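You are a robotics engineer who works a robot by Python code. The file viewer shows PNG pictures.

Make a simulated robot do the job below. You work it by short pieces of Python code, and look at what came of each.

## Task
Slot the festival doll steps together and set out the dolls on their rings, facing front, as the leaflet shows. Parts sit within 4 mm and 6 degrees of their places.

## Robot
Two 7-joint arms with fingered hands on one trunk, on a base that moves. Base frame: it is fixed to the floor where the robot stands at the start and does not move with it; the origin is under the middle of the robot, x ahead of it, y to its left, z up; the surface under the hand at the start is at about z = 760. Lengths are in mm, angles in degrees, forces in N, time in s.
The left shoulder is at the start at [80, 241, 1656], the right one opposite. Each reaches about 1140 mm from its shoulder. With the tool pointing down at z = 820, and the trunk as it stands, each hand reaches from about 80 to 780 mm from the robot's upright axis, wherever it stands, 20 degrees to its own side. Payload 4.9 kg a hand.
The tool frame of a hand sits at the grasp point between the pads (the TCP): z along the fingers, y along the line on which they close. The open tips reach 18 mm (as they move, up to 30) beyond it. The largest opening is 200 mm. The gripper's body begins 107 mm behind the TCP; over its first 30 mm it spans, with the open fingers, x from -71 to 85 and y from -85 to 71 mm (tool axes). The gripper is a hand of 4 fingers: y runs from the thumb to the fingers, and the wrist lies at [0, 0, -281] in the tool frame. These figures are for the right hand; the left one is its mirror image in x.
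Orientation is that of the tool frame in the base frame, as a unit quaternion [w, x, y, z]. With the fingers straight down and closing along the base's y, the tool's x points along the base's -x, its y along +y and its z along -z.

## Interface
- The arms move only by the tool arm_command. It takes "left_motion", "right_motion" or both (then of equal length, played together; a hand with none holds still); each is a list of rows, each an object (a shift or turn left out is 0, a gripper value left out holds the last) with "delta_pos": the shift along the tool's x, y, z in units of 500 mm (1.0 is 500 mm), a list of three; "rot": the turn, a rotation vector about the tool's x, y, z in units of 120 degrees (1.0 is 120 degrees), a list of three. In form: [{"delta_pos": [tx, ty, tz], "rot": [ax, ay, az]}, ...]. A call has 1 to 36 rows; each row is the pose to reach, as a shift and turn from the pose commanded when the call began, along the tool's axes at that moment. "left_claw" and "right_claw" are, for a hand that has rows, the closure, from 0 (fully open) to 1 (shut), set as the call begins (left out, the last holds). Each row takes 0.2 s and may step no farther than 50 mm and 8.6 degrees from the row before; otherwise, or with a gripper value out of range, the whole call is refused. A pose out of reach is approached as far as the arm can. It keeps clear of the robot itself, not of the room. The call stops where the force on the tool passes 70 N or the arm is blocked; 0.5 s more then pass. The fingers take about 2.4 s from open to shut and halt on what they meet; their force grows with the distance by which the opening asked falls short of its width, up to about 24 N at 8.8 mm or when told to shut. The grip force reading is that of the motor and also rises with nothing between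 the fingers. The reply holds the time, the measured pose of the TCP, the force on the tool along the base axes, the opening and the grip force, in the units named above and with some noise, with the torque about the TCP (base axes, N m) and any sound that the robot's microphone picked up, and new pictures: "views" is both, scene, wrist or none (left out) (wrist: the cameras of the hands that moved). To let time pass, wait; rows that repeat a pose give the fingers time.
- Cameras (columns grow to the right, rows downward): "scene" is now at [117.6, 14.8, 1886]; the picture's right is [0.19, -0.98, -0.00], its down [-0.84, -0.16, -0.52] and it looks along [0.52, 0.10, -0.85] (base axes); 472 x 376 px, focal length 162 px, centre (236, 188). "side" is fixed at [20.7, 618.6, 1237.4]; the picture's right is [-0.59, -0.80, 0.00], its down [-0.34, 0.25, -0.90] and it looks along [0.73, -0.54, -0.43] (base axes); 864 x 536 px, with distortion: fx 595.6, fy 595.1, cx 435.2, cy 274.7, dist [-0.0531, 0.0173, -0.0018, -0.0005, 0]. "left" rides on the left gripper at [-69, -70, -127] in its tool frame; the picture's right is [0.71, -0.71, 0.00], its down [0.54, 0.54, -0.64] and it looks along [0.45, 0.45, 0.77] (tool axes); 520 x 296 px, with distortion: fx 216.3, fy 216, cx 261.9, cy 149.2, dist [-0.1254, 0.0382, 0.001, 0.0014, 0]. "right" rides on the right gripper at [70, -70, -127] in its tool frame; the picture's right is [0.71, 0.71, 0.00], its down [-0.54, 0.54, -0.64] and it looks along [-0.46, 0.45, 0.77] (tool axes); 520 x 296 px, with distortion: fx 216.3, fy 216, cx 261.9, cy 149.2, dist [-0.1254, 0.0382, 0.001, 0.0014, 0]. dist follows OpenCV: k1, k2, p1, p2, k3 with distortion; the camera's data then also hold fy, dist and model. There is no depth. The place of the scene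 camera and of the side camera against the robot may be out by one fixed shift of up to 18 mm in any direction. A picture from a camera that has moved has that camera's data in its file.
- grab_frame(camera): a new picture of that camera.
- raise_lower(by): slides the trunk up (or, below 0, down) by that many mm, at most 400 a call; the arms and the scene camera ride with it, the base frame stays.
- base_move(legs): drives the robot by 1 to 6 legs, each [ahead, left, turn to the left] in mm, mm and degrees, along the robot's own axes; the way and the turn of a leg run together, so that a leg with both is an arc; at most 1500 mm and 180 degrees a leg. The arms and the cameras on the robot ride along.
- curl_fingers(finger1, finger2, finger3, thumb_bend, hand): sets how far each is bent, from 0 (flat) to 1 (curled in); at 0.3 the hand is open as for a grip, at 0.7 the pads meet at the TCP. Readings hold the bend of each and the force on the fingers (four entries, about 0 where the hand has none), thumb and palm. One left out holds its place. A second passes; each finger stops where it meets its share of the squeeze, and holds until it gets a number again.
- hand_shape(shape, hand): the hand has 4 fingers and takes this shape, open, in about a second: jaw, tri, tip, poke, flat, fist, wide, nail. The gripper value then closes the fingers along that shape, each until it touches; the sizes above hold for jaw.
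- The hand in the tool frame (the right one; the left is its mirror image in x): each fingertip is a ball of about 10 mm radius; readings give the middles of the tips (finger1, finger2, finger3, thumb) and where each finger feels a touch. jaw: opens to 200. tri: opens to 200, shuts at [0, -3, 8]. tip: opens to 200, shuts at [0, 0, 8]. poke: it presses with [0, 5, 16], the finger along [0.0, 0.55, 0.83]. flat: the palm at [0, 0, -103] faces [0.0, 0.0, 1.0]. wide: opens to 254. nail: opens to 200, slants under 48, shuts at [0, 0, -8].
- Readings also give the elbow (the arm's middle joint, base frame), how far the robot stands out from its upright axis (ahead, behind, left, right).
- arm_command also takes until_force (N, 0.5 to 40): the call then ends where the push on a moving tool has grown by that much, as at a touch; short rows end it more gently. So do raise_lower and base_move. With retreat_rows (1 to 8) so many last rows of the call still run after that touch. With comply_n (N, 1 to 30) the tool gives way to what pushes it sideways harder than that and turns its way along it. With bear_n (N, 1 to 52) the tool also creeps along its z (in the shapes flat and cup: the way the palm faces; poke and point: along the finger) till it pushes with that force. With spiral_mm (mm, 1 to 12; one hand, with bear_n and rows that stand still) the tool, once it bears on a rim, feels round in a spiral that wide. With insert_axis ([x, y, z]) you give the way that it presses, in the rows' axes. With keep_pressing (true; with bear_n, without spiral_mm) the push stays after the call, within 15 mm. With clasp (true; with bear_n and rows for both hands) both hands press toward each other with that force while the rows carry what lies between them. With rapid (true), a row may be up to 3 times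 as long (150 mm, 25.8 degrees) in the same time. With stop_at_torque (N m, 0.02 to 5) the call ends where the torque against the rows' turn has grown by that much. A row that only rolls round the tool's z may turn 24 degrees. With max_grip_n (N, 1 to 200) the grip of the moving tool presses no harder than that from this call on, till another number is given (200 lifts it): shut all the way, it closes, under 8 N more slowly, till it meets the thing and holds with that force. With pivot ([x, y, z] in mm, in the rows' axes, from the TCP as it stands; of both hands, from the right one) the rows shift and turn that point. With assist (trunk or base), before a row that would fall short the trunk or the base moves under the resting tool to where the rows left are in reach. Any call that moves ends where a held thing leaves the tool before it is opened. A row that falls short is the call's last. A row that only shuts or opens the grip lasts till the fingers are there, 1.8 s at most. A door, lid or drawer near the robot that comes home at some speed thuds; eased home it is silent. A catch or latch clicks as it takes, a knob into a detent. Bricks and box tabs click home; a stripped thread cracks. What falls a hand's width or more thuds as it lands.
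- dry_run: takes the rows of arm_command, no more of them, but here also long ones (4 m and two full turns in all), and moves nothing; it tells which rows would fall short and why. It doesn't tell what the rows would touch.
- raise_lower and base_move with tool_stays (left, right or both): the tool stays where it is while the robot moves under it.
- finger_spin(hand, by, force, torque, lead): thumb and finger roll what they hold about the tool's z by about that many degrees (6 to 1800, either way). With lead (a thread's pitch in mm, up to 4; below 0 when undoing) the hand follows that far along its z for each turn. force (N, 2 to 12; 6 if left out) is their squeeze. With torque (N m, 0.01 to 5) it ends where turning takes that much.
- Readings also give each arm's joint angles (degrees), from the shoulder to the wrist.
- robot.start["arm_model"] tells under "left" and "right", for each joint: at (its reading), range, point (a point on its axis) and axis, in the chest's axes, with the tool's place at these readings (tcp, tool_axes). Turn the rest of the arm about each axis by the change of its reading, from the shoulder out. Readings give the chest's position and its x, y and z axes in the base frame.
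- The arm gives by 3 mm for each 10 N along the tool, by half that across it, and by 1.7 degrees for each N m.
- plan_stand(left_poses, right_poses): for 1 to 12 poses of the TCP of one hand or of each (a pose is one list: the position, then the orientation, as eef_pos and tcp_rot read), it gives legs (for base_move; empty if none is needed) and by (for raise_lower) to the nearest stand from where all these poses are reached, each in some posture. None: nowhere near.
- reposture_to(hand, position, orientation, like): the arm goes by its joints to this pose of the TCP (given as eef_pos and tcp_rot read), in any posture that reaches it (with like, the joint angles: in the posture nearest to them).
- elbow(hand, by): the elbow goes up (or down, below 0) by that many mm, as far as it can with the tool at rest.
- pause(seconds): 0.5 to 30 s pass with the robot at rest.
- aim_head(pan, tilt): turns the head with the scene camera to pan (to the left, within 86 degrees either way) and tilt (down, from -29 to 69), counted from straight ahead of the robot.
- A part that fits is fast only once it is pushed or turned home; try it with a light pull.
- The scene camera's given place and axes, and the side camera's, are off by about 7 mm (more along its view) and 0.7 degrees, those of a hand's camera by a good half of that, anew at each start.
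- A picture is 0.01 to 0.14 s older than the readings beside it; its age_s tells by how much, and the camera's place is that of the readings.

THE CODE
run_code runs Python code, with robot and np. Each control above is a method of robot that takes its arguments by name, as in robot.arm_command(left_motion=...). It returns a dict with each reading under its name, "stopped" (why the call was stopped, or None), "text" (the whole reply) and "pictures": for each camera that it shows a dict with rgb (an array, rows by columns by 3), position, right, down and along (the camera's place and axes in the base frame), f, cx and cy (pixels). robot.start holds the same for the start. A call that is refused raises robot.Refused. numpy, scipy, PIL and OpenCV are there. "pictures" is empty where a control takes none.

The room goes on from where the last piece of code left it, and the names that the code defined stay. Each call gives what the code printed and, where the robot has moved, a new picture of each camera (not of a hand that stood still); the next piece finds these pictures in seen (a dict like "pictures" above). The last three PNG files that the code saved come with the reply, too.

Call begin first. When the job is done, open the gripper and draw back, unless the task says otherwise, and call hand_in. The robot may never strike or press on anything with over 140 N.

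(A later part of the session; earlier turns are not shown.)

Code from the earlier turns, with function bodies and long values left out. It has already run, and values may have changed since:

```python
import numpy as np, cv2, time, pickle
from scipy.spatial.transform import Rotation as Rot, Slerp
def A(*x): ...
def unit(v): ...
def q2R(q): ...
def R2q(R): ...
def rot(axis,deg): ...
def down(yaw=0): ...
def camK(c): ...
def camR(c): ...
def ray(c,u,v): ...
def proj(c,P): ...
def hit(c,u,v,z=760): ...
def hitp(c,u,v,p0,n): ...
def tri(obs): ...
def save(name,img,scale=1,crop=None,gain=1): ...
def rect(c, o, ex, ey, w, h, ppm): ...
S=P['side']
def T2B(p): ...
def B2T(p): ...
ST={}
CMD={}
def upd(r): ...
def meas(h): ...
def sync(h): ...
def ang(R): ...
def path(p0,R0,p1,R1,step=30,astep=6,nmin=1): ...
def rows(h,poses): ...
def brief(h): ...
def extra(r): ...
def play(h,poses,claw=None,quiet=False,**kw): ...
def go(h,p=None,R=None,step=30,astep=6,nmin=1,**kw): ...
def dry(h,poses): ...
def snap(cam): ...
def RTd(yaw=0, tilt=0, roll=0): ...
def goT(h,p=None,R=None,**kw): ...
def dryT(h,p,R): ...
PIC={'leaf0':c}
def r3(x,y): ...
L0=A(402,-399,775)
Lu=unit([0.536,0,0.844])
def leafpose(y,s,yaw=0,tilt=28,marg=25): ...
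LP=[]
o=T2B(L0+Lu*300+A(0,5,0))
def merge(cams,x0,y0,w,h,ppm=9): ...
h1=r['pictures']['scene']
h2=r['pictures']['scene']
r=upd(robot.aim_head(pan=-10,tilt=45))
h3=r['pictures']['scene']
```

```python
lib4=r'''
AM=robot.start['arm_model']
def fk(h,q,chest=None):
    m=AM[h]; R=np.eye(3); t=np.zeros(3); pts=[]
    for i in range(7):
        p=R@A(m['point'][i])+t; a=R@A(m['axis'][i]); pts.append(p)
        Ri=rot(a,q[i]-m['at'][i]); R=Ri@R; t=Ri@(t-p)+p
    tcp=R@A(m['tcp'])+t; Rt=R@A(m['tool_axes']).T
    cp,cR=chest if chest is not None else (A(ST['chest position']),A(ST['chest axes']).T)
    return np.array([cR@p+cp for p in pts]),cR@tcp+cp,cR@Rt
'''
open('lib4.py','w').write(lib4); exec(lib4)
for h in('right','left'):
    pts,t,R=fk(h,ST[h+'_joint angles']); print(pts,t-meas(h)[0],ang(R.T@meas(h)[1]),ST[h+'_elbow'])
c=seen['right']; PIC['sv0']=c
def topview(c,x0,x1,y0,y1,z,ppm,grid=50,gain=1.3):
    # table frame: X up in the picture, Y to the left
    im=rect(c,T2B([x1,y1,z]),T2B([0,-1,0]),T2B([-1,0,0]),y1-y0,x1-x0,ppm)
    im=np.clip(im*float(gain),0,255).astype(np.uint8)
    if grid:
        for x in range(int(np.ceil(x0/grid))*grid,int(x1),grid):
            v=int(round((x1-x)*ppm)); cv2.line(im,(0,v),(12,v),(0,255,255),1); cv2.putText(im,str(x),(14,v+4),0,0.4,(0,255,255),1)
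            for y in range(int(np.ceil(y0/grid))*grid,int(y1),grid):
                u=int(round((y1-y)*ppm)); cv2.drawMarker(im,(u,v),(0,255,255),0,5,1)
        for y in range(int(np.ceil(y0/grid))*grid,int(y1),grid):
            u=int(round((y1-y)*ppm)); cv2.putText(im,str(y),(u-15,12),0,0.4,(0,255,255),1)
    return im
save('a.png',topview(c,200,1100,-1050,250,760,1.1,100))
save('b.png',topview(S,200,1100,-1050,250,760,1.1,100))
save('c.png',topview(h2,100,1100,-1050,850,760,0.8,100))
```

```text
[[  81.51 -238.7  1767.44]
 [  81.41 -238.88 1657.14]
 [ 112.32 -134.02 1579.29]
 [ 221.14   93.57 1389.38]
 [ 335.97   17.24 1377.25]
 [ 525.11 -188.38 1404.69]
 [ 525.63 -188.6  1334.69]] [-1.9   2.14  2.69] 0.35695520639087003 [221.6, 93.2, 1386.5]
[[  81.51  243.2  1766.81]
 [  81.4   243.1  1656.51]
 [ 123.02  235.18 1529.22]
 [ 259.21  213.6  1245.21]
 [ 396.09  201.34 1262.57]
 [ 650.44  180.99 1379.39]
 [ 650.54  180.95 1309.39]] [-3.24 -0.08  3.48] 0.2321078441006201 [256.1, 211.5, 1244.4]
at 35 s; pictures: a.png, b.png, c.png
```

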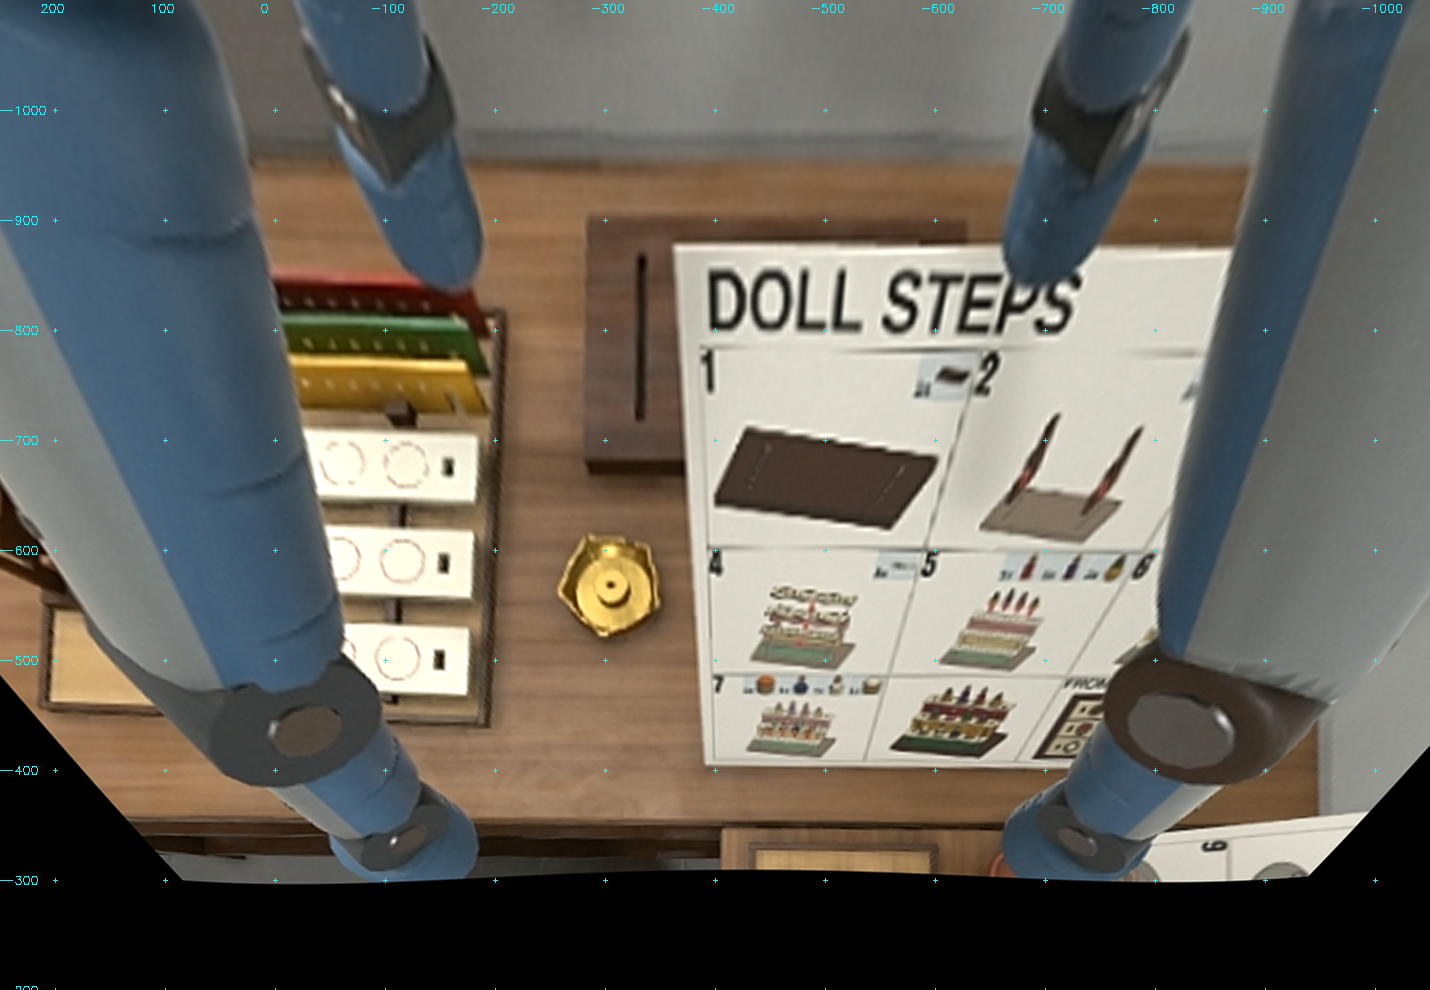

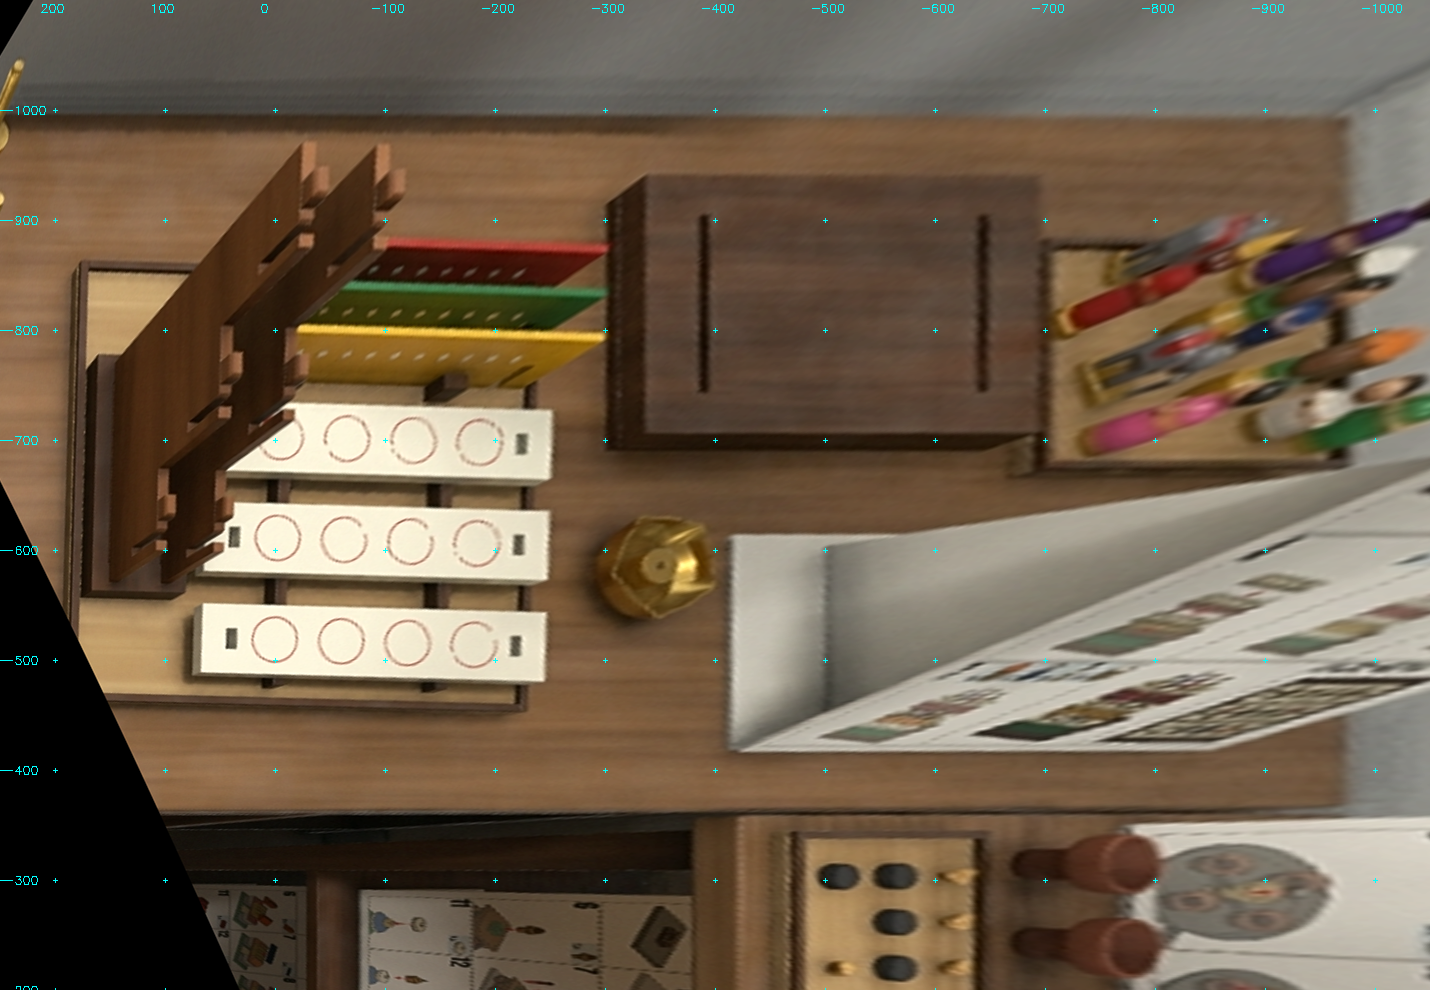

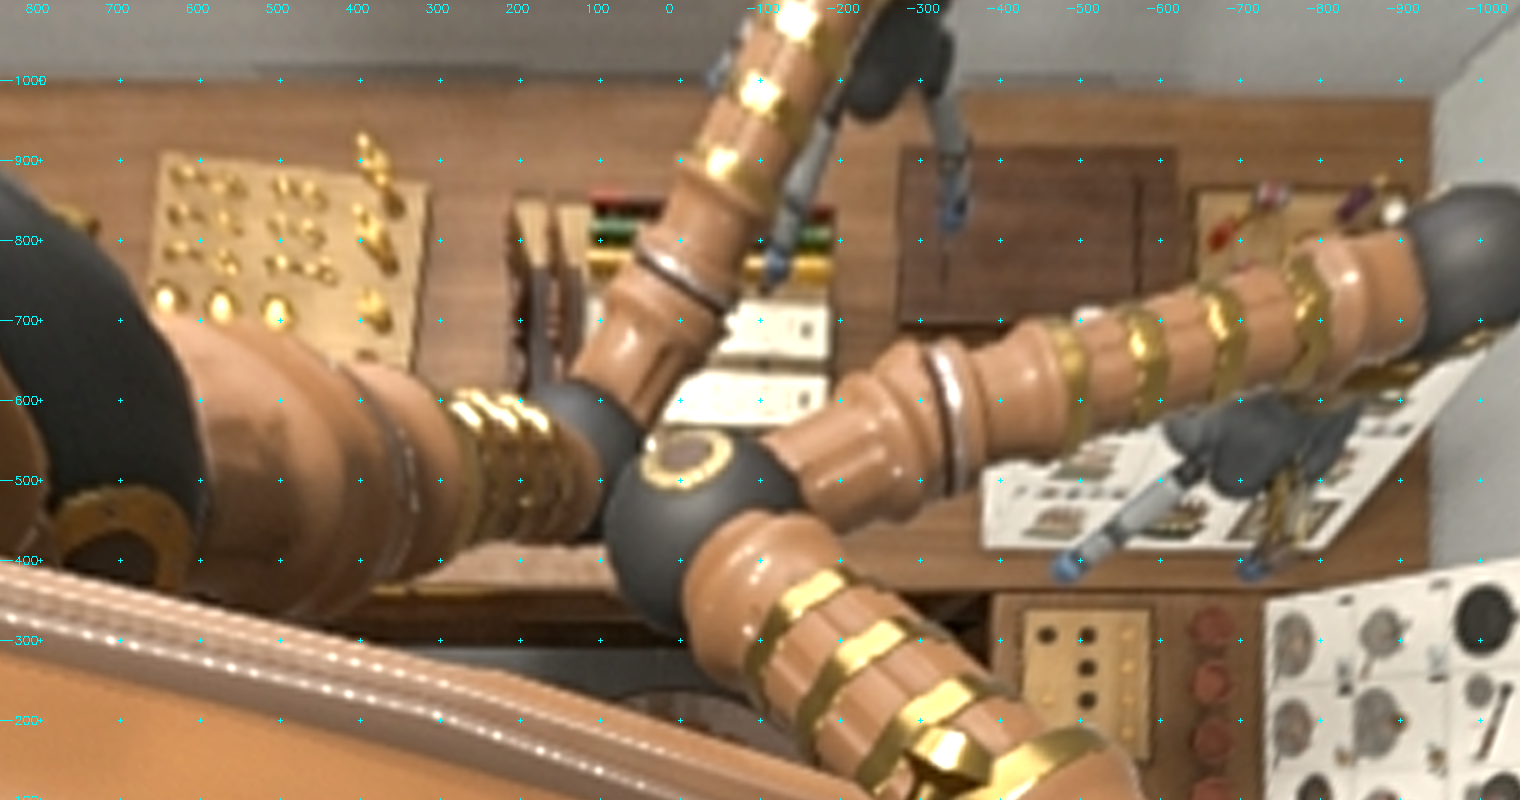

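```python
r=upd(robot.base_move(legs=[[0,0,40]])); print(extra(r),ST['robot x, y, heading'],ST['stands out'])
sync('left'); sync('right'); print(brief('left')); print(brief('right'))
r=upd(robot.aim_head(pan=-30,tilt=55))
print(robot.plan_stand(right_poses=[list(T2B([815,-820,800]))+R2q(RTd(0)),list(T2B([680,-880,800]))+R2q(RTd(0)),list(T2B([845,-450,960]))+R2q(RTd(0))])['text'])
```

```text
[4.5, 2.4, 39.9] [774.0, 300.0, 335.0, 343.0]
left t=37.5 T=[ 602.72  312.63 1095.6 ] F_T=[ 0.05  0.31 -0.6 ] w=200.0 gf=0.0 J=[-10.5, 18.4, 5.4, 96.3, -1.8, -114.5, 94.6] elbT=[ 206.67  260.24 1241.6 ] stop=None
right t=37.5 T=[ 557.87  -76.11 1119.5 ] F_T=[-0.01 -0.45  0.8 ] w=200.1 gf=0.0 J=[-73.5, 54.5, 104.3, 118.2, -52.4, -95.2, -120.7] elbT=[ 198.43  135.27 1387.7 ] stop=None
legs: None
by: None
at 39 s; pictures: scene, right, left, side
```

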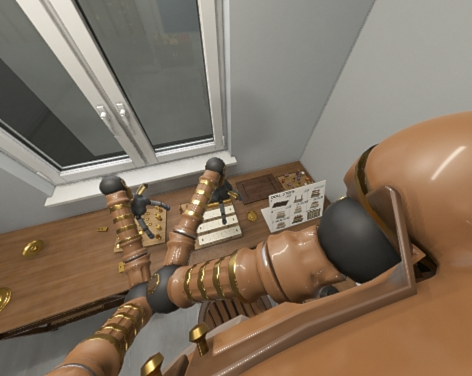

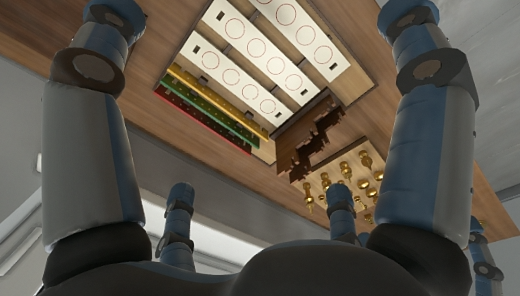

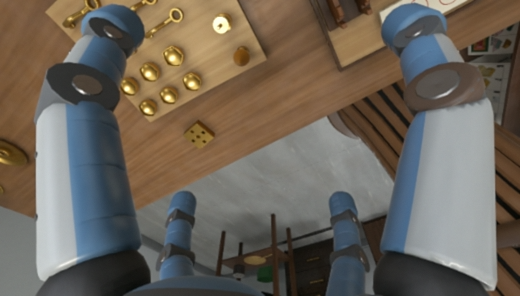

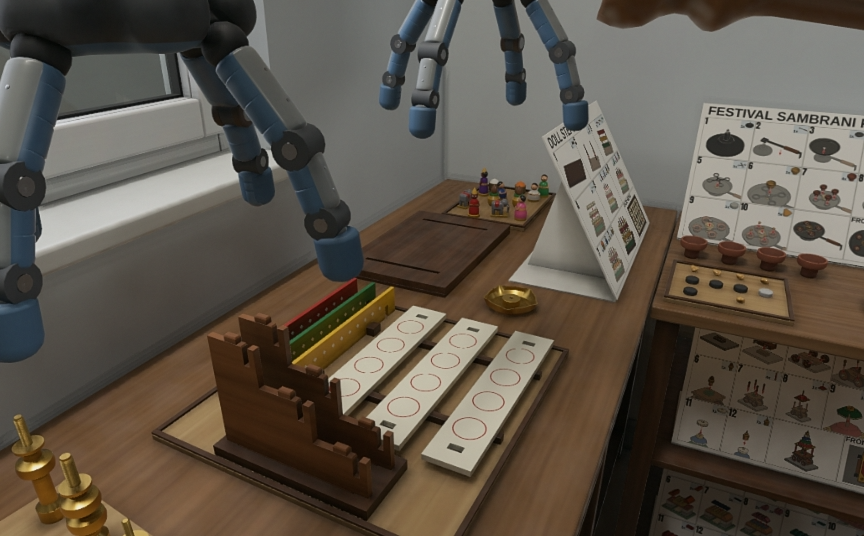

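```python
for tgt in [(815,-820,800),(680,-880,800),(760,-700,800),(845,-450,960)]:
    print(tgt,robot.plan_stand(right_poses=[list(T2B(tgt))+R2q(RTd(0))])['text'].replace('\n',' '))
print(dryT('left',(330,480,1000),RTd(115,0)))
```

```text
(815, -820, 800) legs: None by: None
(680, -880, 800) legs: [[0.0, -75.0, 0.0]] by: -500.0
(760, -700, 800) legs: [[0.0, -75.0, 0.0], [0.0, 0.0, 15.0]] by: -500.0
(845, -450, 960) legs: [[75.0, 0.0, 0.0]] by: -300.0
every row is in reach
left fingertips at the last pose, as now bent (base frame): [[-23.0, 643.0, 993.0], [-1.0, 489.0, 993.0], [153.0, 510.0, 993.0], [131.0, 664.0, 993.0]]
at 39 s; pictures: scene, side
```

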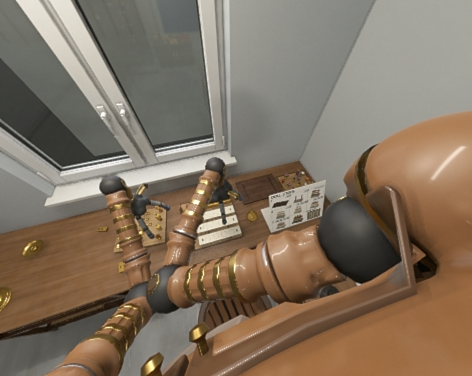

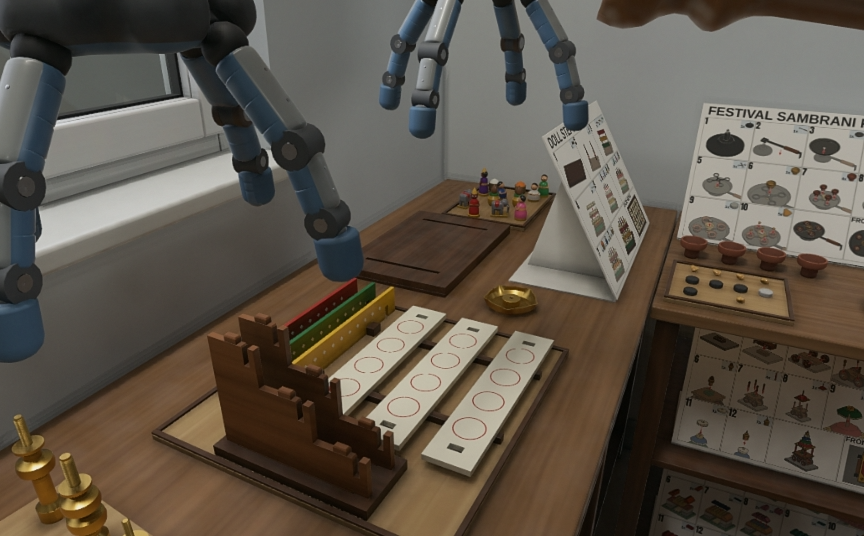

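```python
goT('left',(400,450,1080),RTd(60,0),quiet=True)
goT('left',(270,450,1000),RTd(125,0,-12)); print(brief('left'))
upd(robot.pause(seconds=0.5))
c=snap('left'); PIC['body']=c
save('a.png',np.rot90(c['rgb'],2).copy(),3,gain=1.4)
```

```text
> left joints allow a turn about the tool's z of: [330.0, 0.0]
left t=44.7 T=[ 267.87  448.2  1002.3 ] F_T=[ 0.26 -0.14  0.5 ] w=200.0 gf=0.1 J=[-83.1, 22.5, 134.0, 118.5, -11.3, -112.9, 147.7] elbT=[ 101.09  120.89 1231.4 ] stop=None
at 45 s; pictures: scene, left, side, a.png
```

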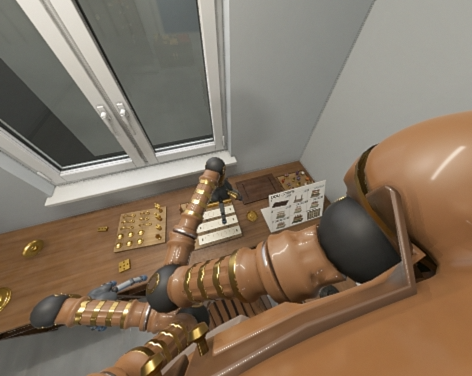

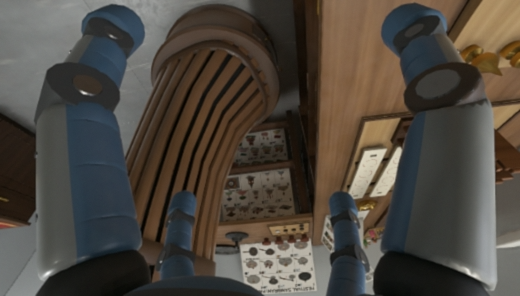

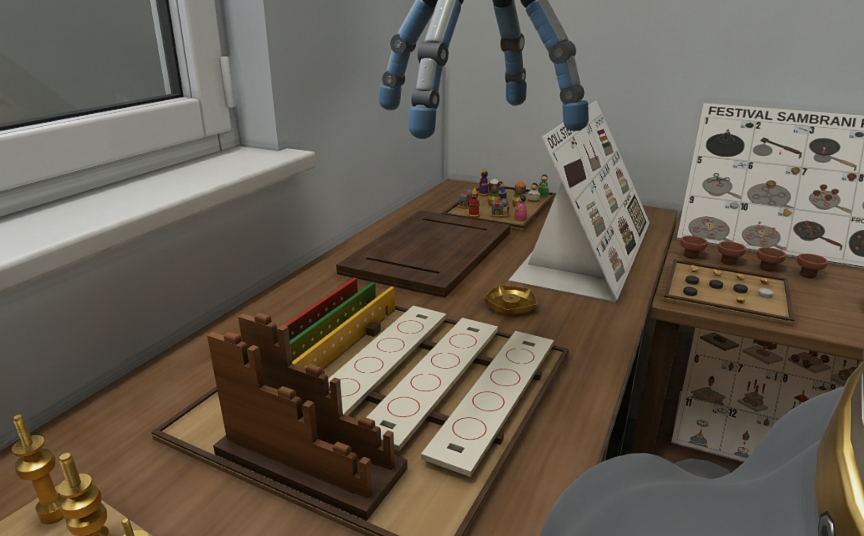

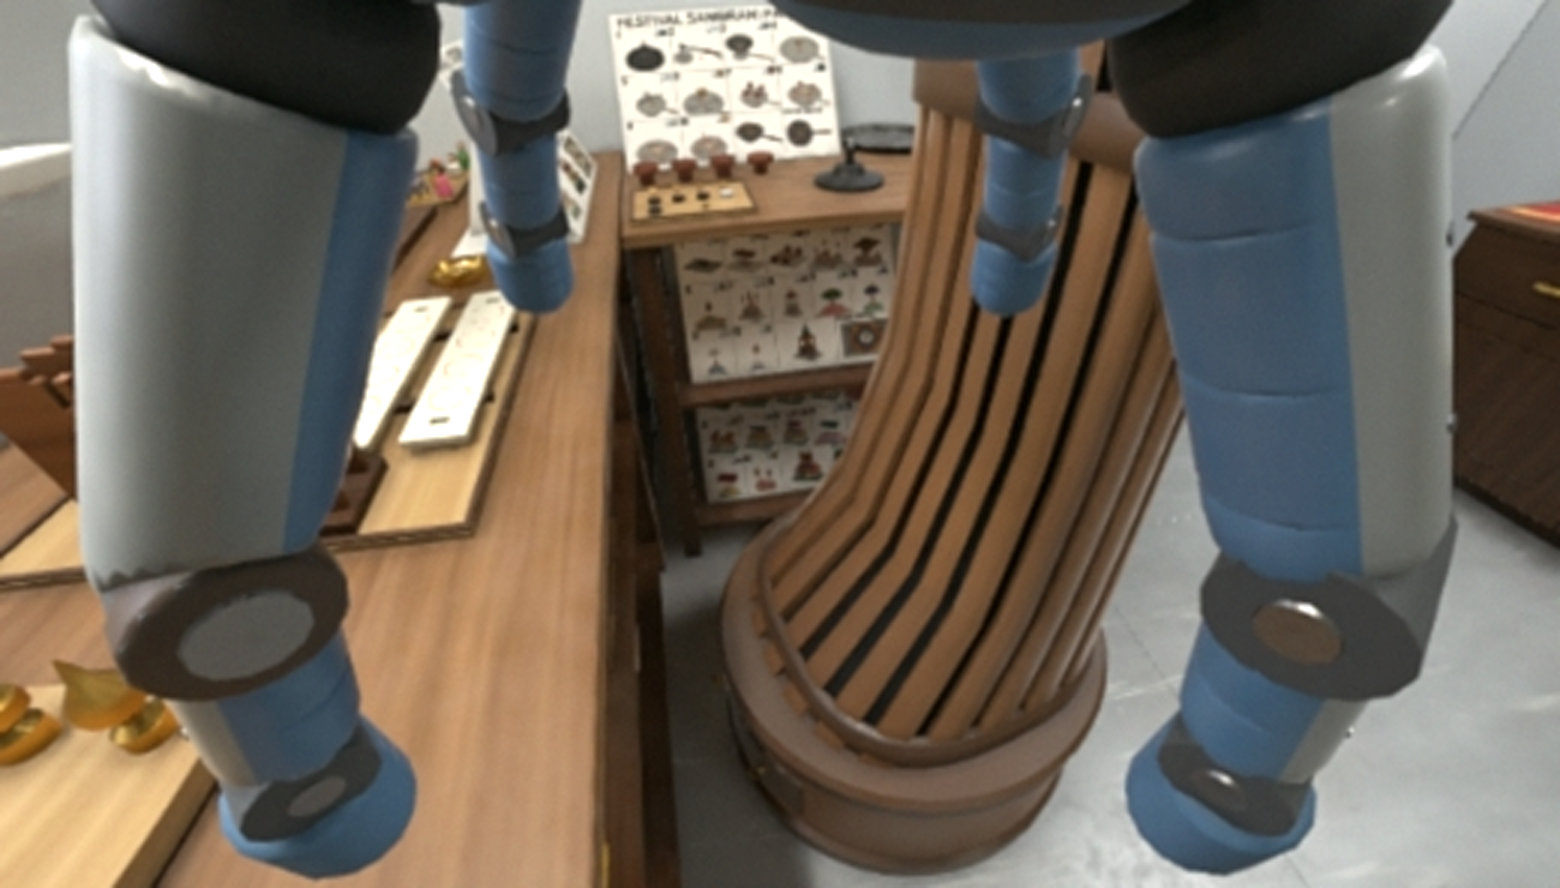

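```python
goT('left',(170,500,880),RTd(130,0,-12)); print(brief('left'))
upd(robot.pause(seconds=0.5))
c=snap('left'); PIC['body2']=c
save('a.png',np.rot90(c['rgb'],2).copy(),3,gain=1.8)
save('b.png',np.rot90(PIC['body']['rgb'],2).copy(),3,gain=2.2)
```

```text
> left joints allow a turn about the tool's z of: [310.0, 0.0]
left t=47.0 T=[166.83 498.87 881.5 ] F_T=[0.37 0.48 0.4 ] w=200.0 gf=0.1 J=[-73.9, 20.9, 144.5, 103.2, -10.5, -97.9, 136.4] elbT=[ 110.23  151.93 1227.9 ] stop=None
at 47 s; pictures: scene, left, side, a.png, b.png
```

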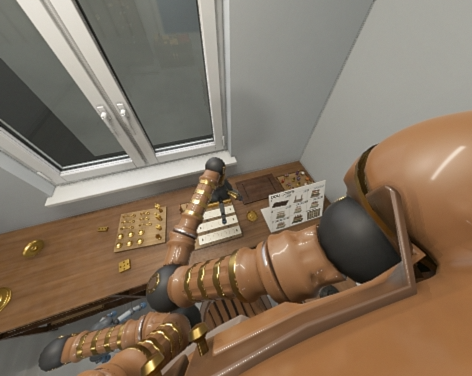

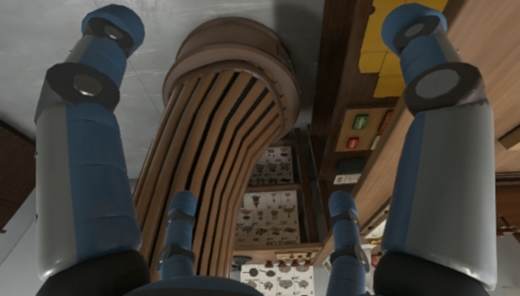

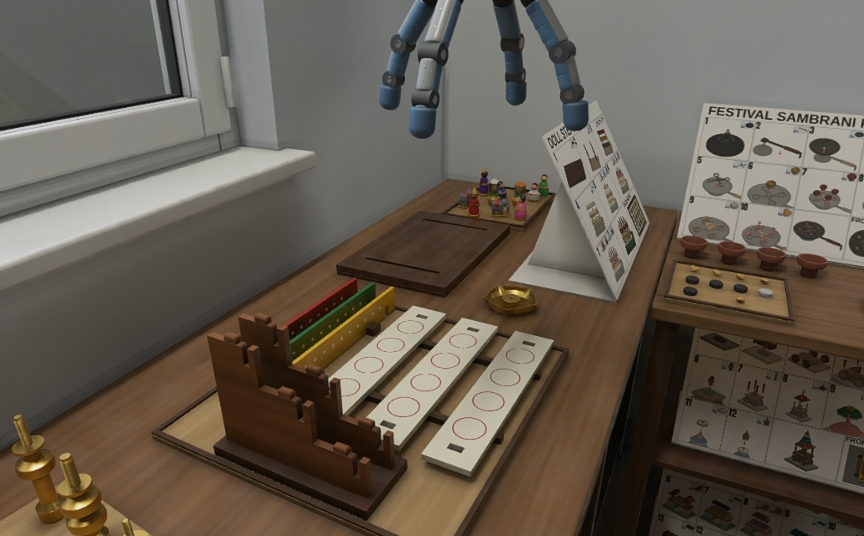

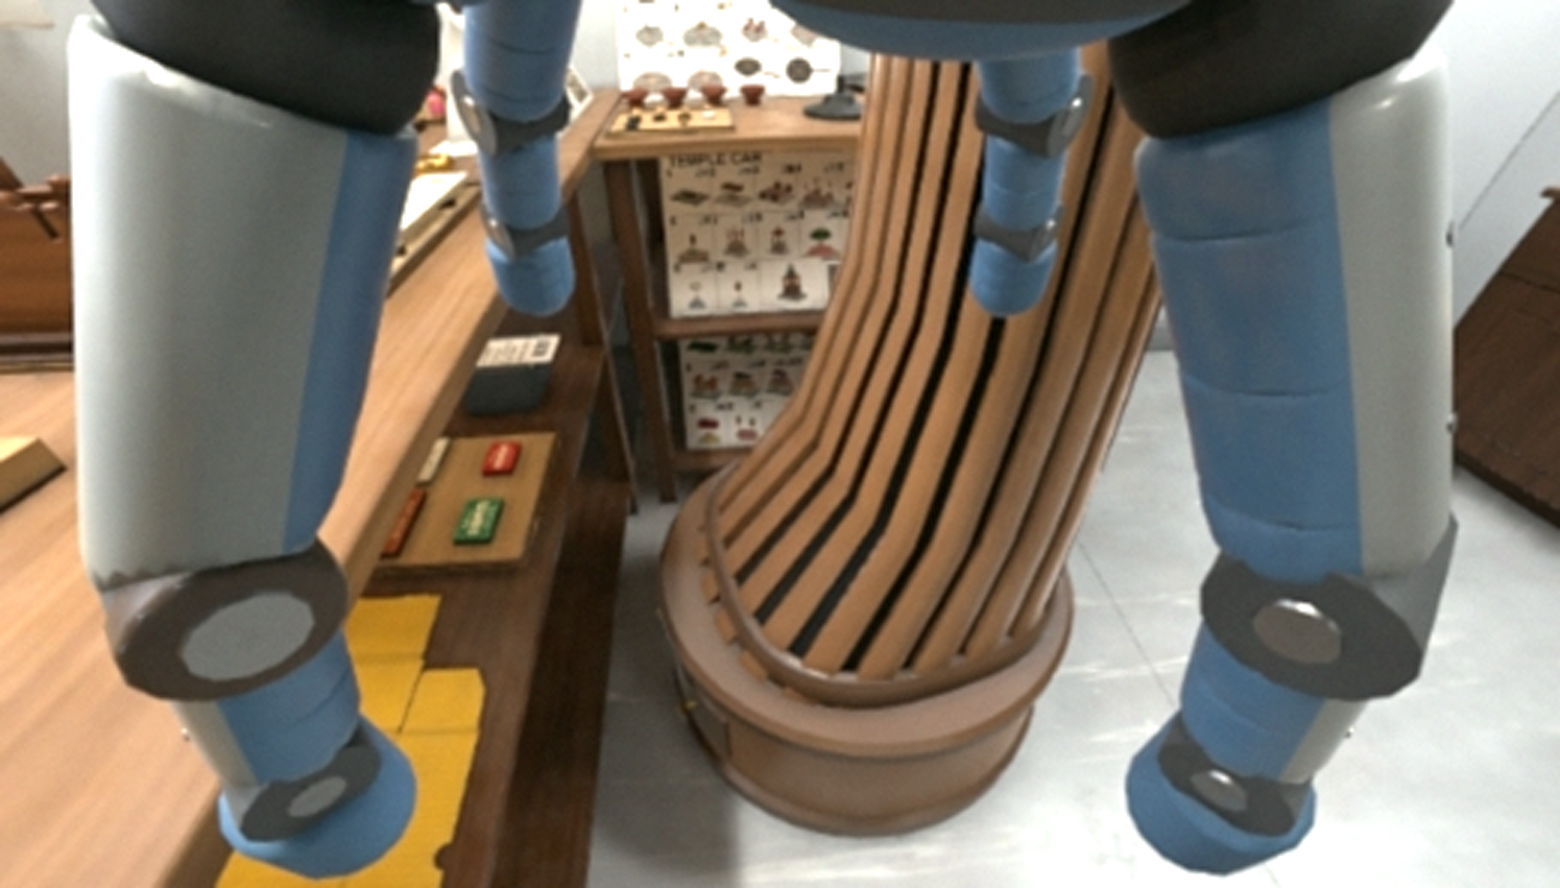

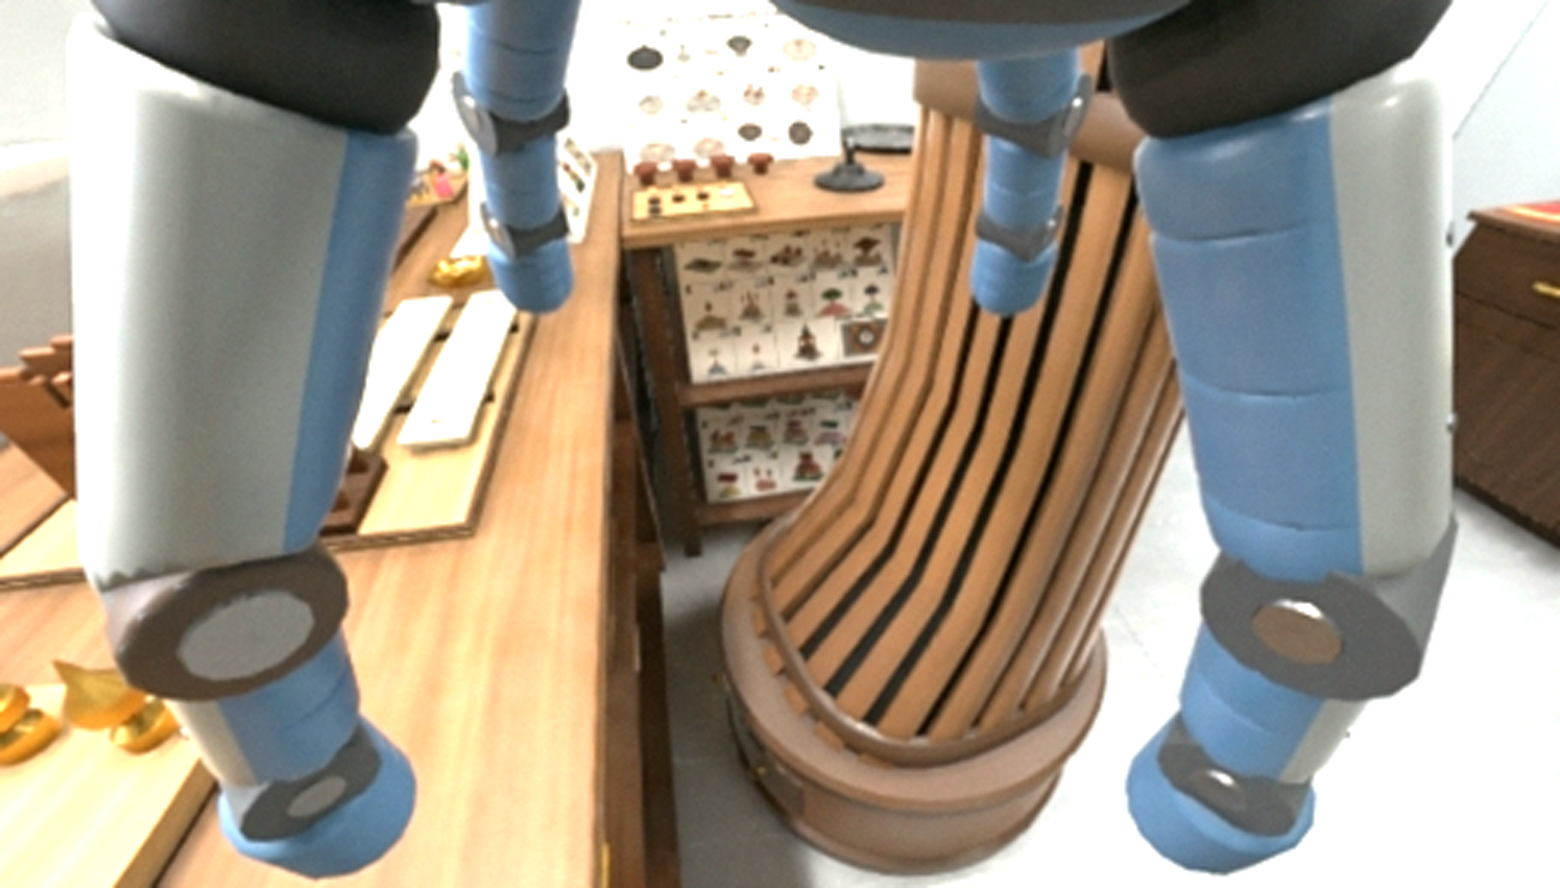

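```python
b1,b2=PIC['body'],PIC['body2']
def line3(obs):
    # obs: [(cam,(u1,v1),(u2,v2))...] -> two planes -> line
    N=[];D=[]
    for c,a,b in obs:
        n=unit(np.cross(ray(c,*a),ray(c,*b))); N.append(n); D.append(n@c['position'])
    return np.array(N),np.array(D)
N,D=line3([(b2,r3(622,560),r3(588,870)),(b1,r3(664,590),r3(680,870))])
for y in(-200,0,200):
    M=np.vstack([N,T2B([0,1,0])]); print(B2T(np.linalg.solve(M,np.r_[D,y])))
print('leg foot',B2T(tri([(b2,*r3(668,502)),(b1,*r3(692,555))])[0]))
print('shelf',B2T(tri([(b2,*r3(655,322)),(b1,*r3(680,388))])[0]))
print('knob',B2T(tri([(b2,*r3(690,707)),(b1,*r3(758,771))])[0]))
ctr=B2T([4.5,2.4,0])
for z in (150,200,250):
    print(z,[round(np.linalg.norm((B2T(hit(b2,*r3(*uv),z))-ctr)[:2])) for uv in [(660,575),(680,665),(760,735),(880,755),(1000,715),(1073,610)]],[round(np.linalg.norm((B2T(hit(b1,*r3(*uv),z))-ctr)[:2])) for uv in [(722,620),(750,710),(830,785),(930,805),(1050,760),(1105,670)]])
for z in (0,20): print([B2T(hit(b2,*r3(*uv),z))-ctr for uv in [(720,775),(800,825),(880,833),(980,795),(1030,730)]])
```

```text
[ 390.47 -200.    118.99]
[394.52   0.   103.34]
[398.57 200.    87.69]
leg foot [ 337.34 -472.67  -32.46]
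shelf [ 308.17 -487.3   418.16]
knob [267.74 124.03 111.7 ]
150 [326, 285, 257, 241, 263, 346] [316, 263, 245, 242, 273, 341]
200 [307, 290, 277, 265, 272, 322] [301, 269, 264, 261, 275, 319]
250 [294, 298, 298, 288, 284, 304] [290, 278, 283, 280, 280, 302]
[array([229.33, 179.51,   0.  ]), array([117.42, 264.22,   0.  ]), array([  5.84, 287.57,   0.  ]), array([-152.33,  252.44,    0.  ]), array([-264.41,  162.76,    0.  ])]
[array([228.13, 188.49,  20.  ]), array([118.5 , 271.48,  20.  ]), array([  9.19, 294.35,  20.  ]), array([-145.76,  259.93,   20.  ]), array([-255.55,  172.08,   20.  ])]
at 47 s; pictures: none, as the robot has not moved
```

```python
lib5=r'''
from scipy.optimize import least_squares
def ik(h,p,R,q0,chest=None,w=0.02):
    lo=A(AM[h]['range'])[:,0]+3; hi=A(AM[h]['range'])[:,1]-3; q0=np.clip(A(q0),lo+.1,hi-.1)
    def f(q):
        _,t,Rt=fk(h,q,chest)
        return np.r_[t-p,np.degrees(Rot.from_matrix(R.T@Rt).as_rotvec())*5,(q-q0)*w]
    s=least_squares(f,q0,bounds=(lo,hi)); return s.x,np.linalg.norm(s.fun[:6])
def rob():
    x,y,hd=ST['robot x, y, heading']; return A(x,y,0),rot('z',hd)
def repost(h,p,R,like=None):
    a=dict(hand=h,position=[float(x) for x in p],orientation=R2q(R))
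    if like is not None: a['like']=[float(x) for x in like]
    r=upd(robot.reposture_to(**a)); sync(h); print(extra(r)); return r
'''
open('lib5.py','w').write(lib5); exec(lib5)
print('side shelf',B2T(tri([(b2,*r3(675,458)),(b1,*r3(700,511))])[0]))
o_,R_=rob()
pl=o_+R_@A(80,560,900); Rl=R_@down(80)
q,e=ik('left',pl,Rl,[70,10,0,90,0,-90,90]); print(q,e,B2T(fk('left',q)[0][3]))
pr=T2B([500,-100,1020]); Rr=RTd(0)
q2,e=ik('right',pr,Rr,[0,0,0,100,0,-100,-90]); print(q2,e,B2T(fk('right',q2)[0][3]))
repost('left',pl,Rl,q); print(brief('left'))
repost('right',pr,Rr,q2); print(brief('right'))
```

```text
side shelf [ 306.07 -487.5    86.72]
[ 76.44 -18.06   8.76 108.57   2.65 -90.62  85.19] 0.0033703095954398543 [  18.17  154.21 1217.62]
[  -1.26   -6.99   -3.86  115.69   -0.39 -108.77  -73.07] 0.0024187372184491787 [ 113.42 -217.92 1207.15]

left t=58.0 T=[-31.51 563.78 900.9 ] F_T=[0.45 0.21 0.1 ] w=200.0 gf=0.1 J=[75.7, -18.1, 9.7, 108.6, 3.3, -90.8, 85.1] elbT=[  16.43  152.09 1217.1 ] stop=None

right t=65.8 T=[ 499.52  -99.79 1021.2 ] F_T=[ 0.08 -0.27  0.9 ] w=200.1 gf=0.1 J=[-3.8, -7.3, -1.9, 116.2, -0.6, -108.7, -72.5] elbT=[ 114.92 -223.51 1207.3 ] stop=None
at 66 s; pictures: scene, right, left, side
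```

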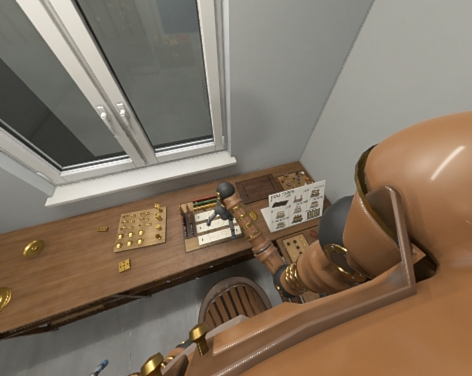

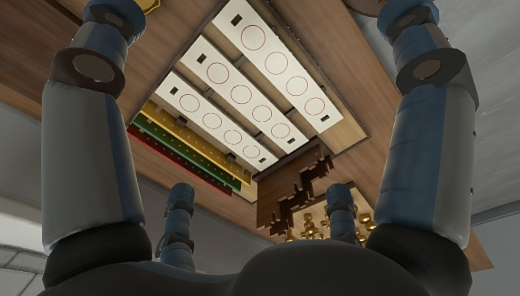

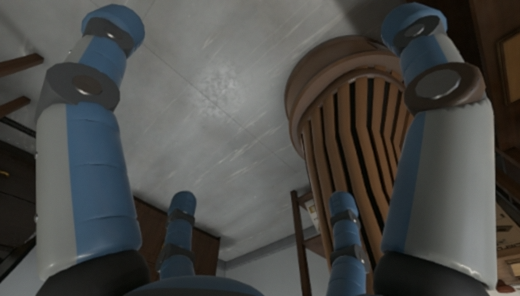

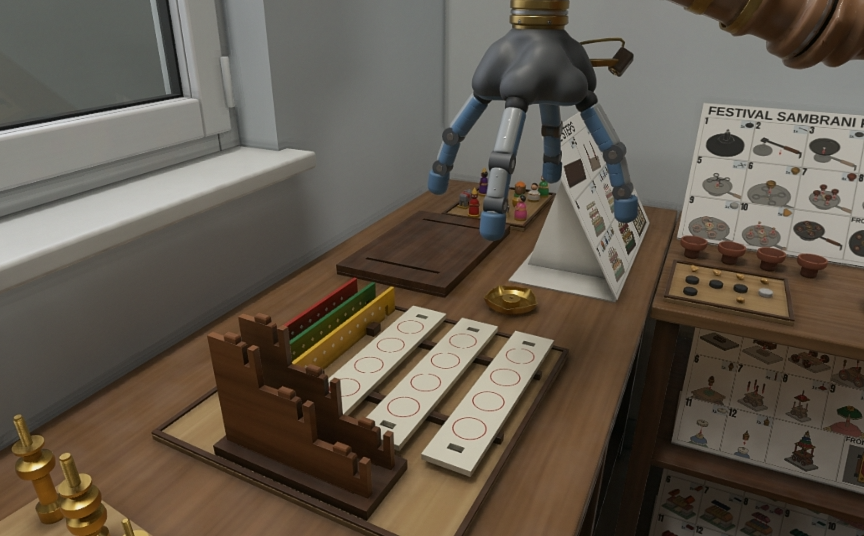

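```python
def claw(h,c,n=2,**kw):
    p,R=CMD[h]
    return play(h,[(p,R)]*n,claw=c,**kw)
ims=[]
for sh in ['jaw','tip','nail','tri']:
    upd(robot.hand_shape(shape=sh,hand='right'))
    for cl in [0,0.5,0.7,0.85,1.0]:
        r=claw('right',cl,quiet=True)
        print(sh,cl,r['right_gripper_width'],r['right_bend'],r['right_fingertips'],r['right_finger_force'])
        if cl in(0.7,1.0): ims.append(snap('side')['rgb'][0:270,400:680])
        if cl==0.85: PIC['h_'+sh]=snap('right')
save('a.png',np.vstack([np.hstack(ims[0::2]),np.hstack(ims[1::2])]),1.5,gain=1.3)
save('b.png',np.vstack([np.hstack([PIC['h_jaw']['rgb'],PIC['h_tip']['rgb']]),np.hstack([PIC['h_nail']['rgb'],PIC['h_tri']['rgb']])]),1.5,gain=1.3)
```

```text
jaw 0 200.1 [0.3, 0.3, 0.3, 0.3] [[110.0, -0.2, 8.9], [0.0, 110.1, 7.8], [-110.5, -0.2, 8.1], [-0.7, -110.2, 8.2]] 0.0
jaw 0.5 98.8 [0.5, 0.5, 0.5, 0.5] [[59.3, -0.4, 7.8], [0.3, 59.5, 7.9], [-58.8, -0.5, 8.4], [0.4, -60.6, 8.9]] 0.0
jaw 0.7 59.3 [0.58, 0.58, 0.58, 0.58] [[39.3, -0.1, 8.2], [-0.3, 39.8, 8.2], [-38.7, 0.0, 7.7], [0.2, -40.1, 7.9]] 0.1
jaw 0.85 30.9 [0.66, 0.66, 0.66, 0.64] [[21.8, 0.4, 6.1], [0.4, 21.7, 6.2], [-20.9, 0.1, 6.1], [-0.1, -23.2, 7.0]] 0.1
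jaw 1.0 0.0 [0.7, 0.69, 0.69, 0.7] [[10.1, 1.0, 8.3], [0.1, 11.1, 8.7], [-8.8, -0.4, 9.1], [-0.3, -9.3, 8.3]] 24.0
tip 0 200.0 [0.0, 0.3, 0.0, 0.3] [[144.6, -0.1, -11.9], [-0.5, 110.1, 8.8], [-144.0, 0.8, -11.0], [-0.4, -109.6, 7.8]] 0.1
tip 0.5 98.8 [0.0, 0.5, 0.0, 0.5] [[144.8, -0.6, -12.0], [0.0, 58.5, 8.3], [-144.9, 0.1, -12.9], [-0.2, -60.2, 8.2]] 0.1
tip 0.7 60.1 [0.0, 0.59, 0.0, 0.58] [[146.4, 1.0, -13.7], [-0.5, 38.9, 8.7], [-146.3, -0.2, -12.9], [0.2, -39.4, 8.0]] 0.1
tip 0.85 29.4 [0.0, 0.65, 0.0, 0.64] [[146.4, 1.0, -13.7], [0.3, 22.7, 7.8], [-146.3, -0.2, -12.9], [0.5, -26.2, 7.7]] 0.0
tip 1.0 0.0 [0.12, 0.71, 0.04, 0.7] [[134.8, -0.1, -3.4], [-0.3, 6.2, 8.2], [-138.9, -0.1, -7.2], [0.9, -6.6, 6.7]] 24.9
nail 0 198.4 [0.0, 0.3, 0.0, 0.29] [[145.1, 0.3, -12.7], [-0.4, 108.8, 7.9], [-145.6, 0.2, -13.1], [-0.2, -111.2, 8.3]] 0.1
nail 0.5 99.8 [0.0, 0.5, 0.0, 0.5] [[144.0, 0.2, -12.2], [-0.2, 58.5, 8.4], [-145.2, 0.5, -12.2], [-0.1, -59.8, 7.6]] 0.0
nail 0.7 58.1 [0.0, 0.6, 0.0, 0.53] [[138.8, 0.0, -6.5], [-0.4, 38.7, -0.6], [-146.1, -0.1, -13.1], [-0.6, -39.0, -1.0]] 0.0
nail 0.85 30.1 [0.0, 0.71, 0.0, 0.59] [[138.8, 0.0, -6.5], [0.2, 21.4, -9.7], [-141.1, -0.4, -8.2], [0.2, -24.3, -8.7]] 0.0
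nail 1.0 0.3 [0.13, 0.76, 0.14, 0.88] [[133.7, 0.0, -3.7], [0.6, 6.7, -8.1], [-133.3, -0.3, -3.4], [-0.2, -5.8, -8.9]] 24.0
tri 0 199.2 [0.3, 0.3, 0.3, 0.3] [[110.1, 0.0, 8.1], [-0.3, 109.5, 8.0], [-110.4, 0.0, 7.9], [-0.4, -110.6, 7.4]] 0.0
tri 0.5 98.9 [0.5, 0.5, 0.5, 0.5] [[60.5, -0.4, 8.1], [-0.2, 58.0, 7.7], [-59.2, 0.2, 7.3], [0.1, -59.1, 8.8]] 0.1
tri 0.7 61.4 [0.58, 0.58, 0.58, 0.57] [[40.0, 0.8, 7.6], [-0.4, 40.3, 7.8], [-40.1, -0.2, 7.6], [0.7, -39.8, 8.3]] 0.0
tri 0.85 31.1 [0.64, 0.64, 0.64, 0.64] [[23.9, 0.3, 8.0], [-0.1, 25.3, 7.4], [-24.3, 0.1, 8.8], [0.5, -24.9, 8.4]] 0.1
tri 1.0 0.0 [0.7, 0.7, 0.69, 0.7] [[10.5, -0.4, 8.7], [0.6, 9.5, 9.8], [-9.5, 0.2, 9.9], [0.1, -9.1, 9.1]] 24.4
at 103 s; pictures: scene, right, side, a.png, b.png
```

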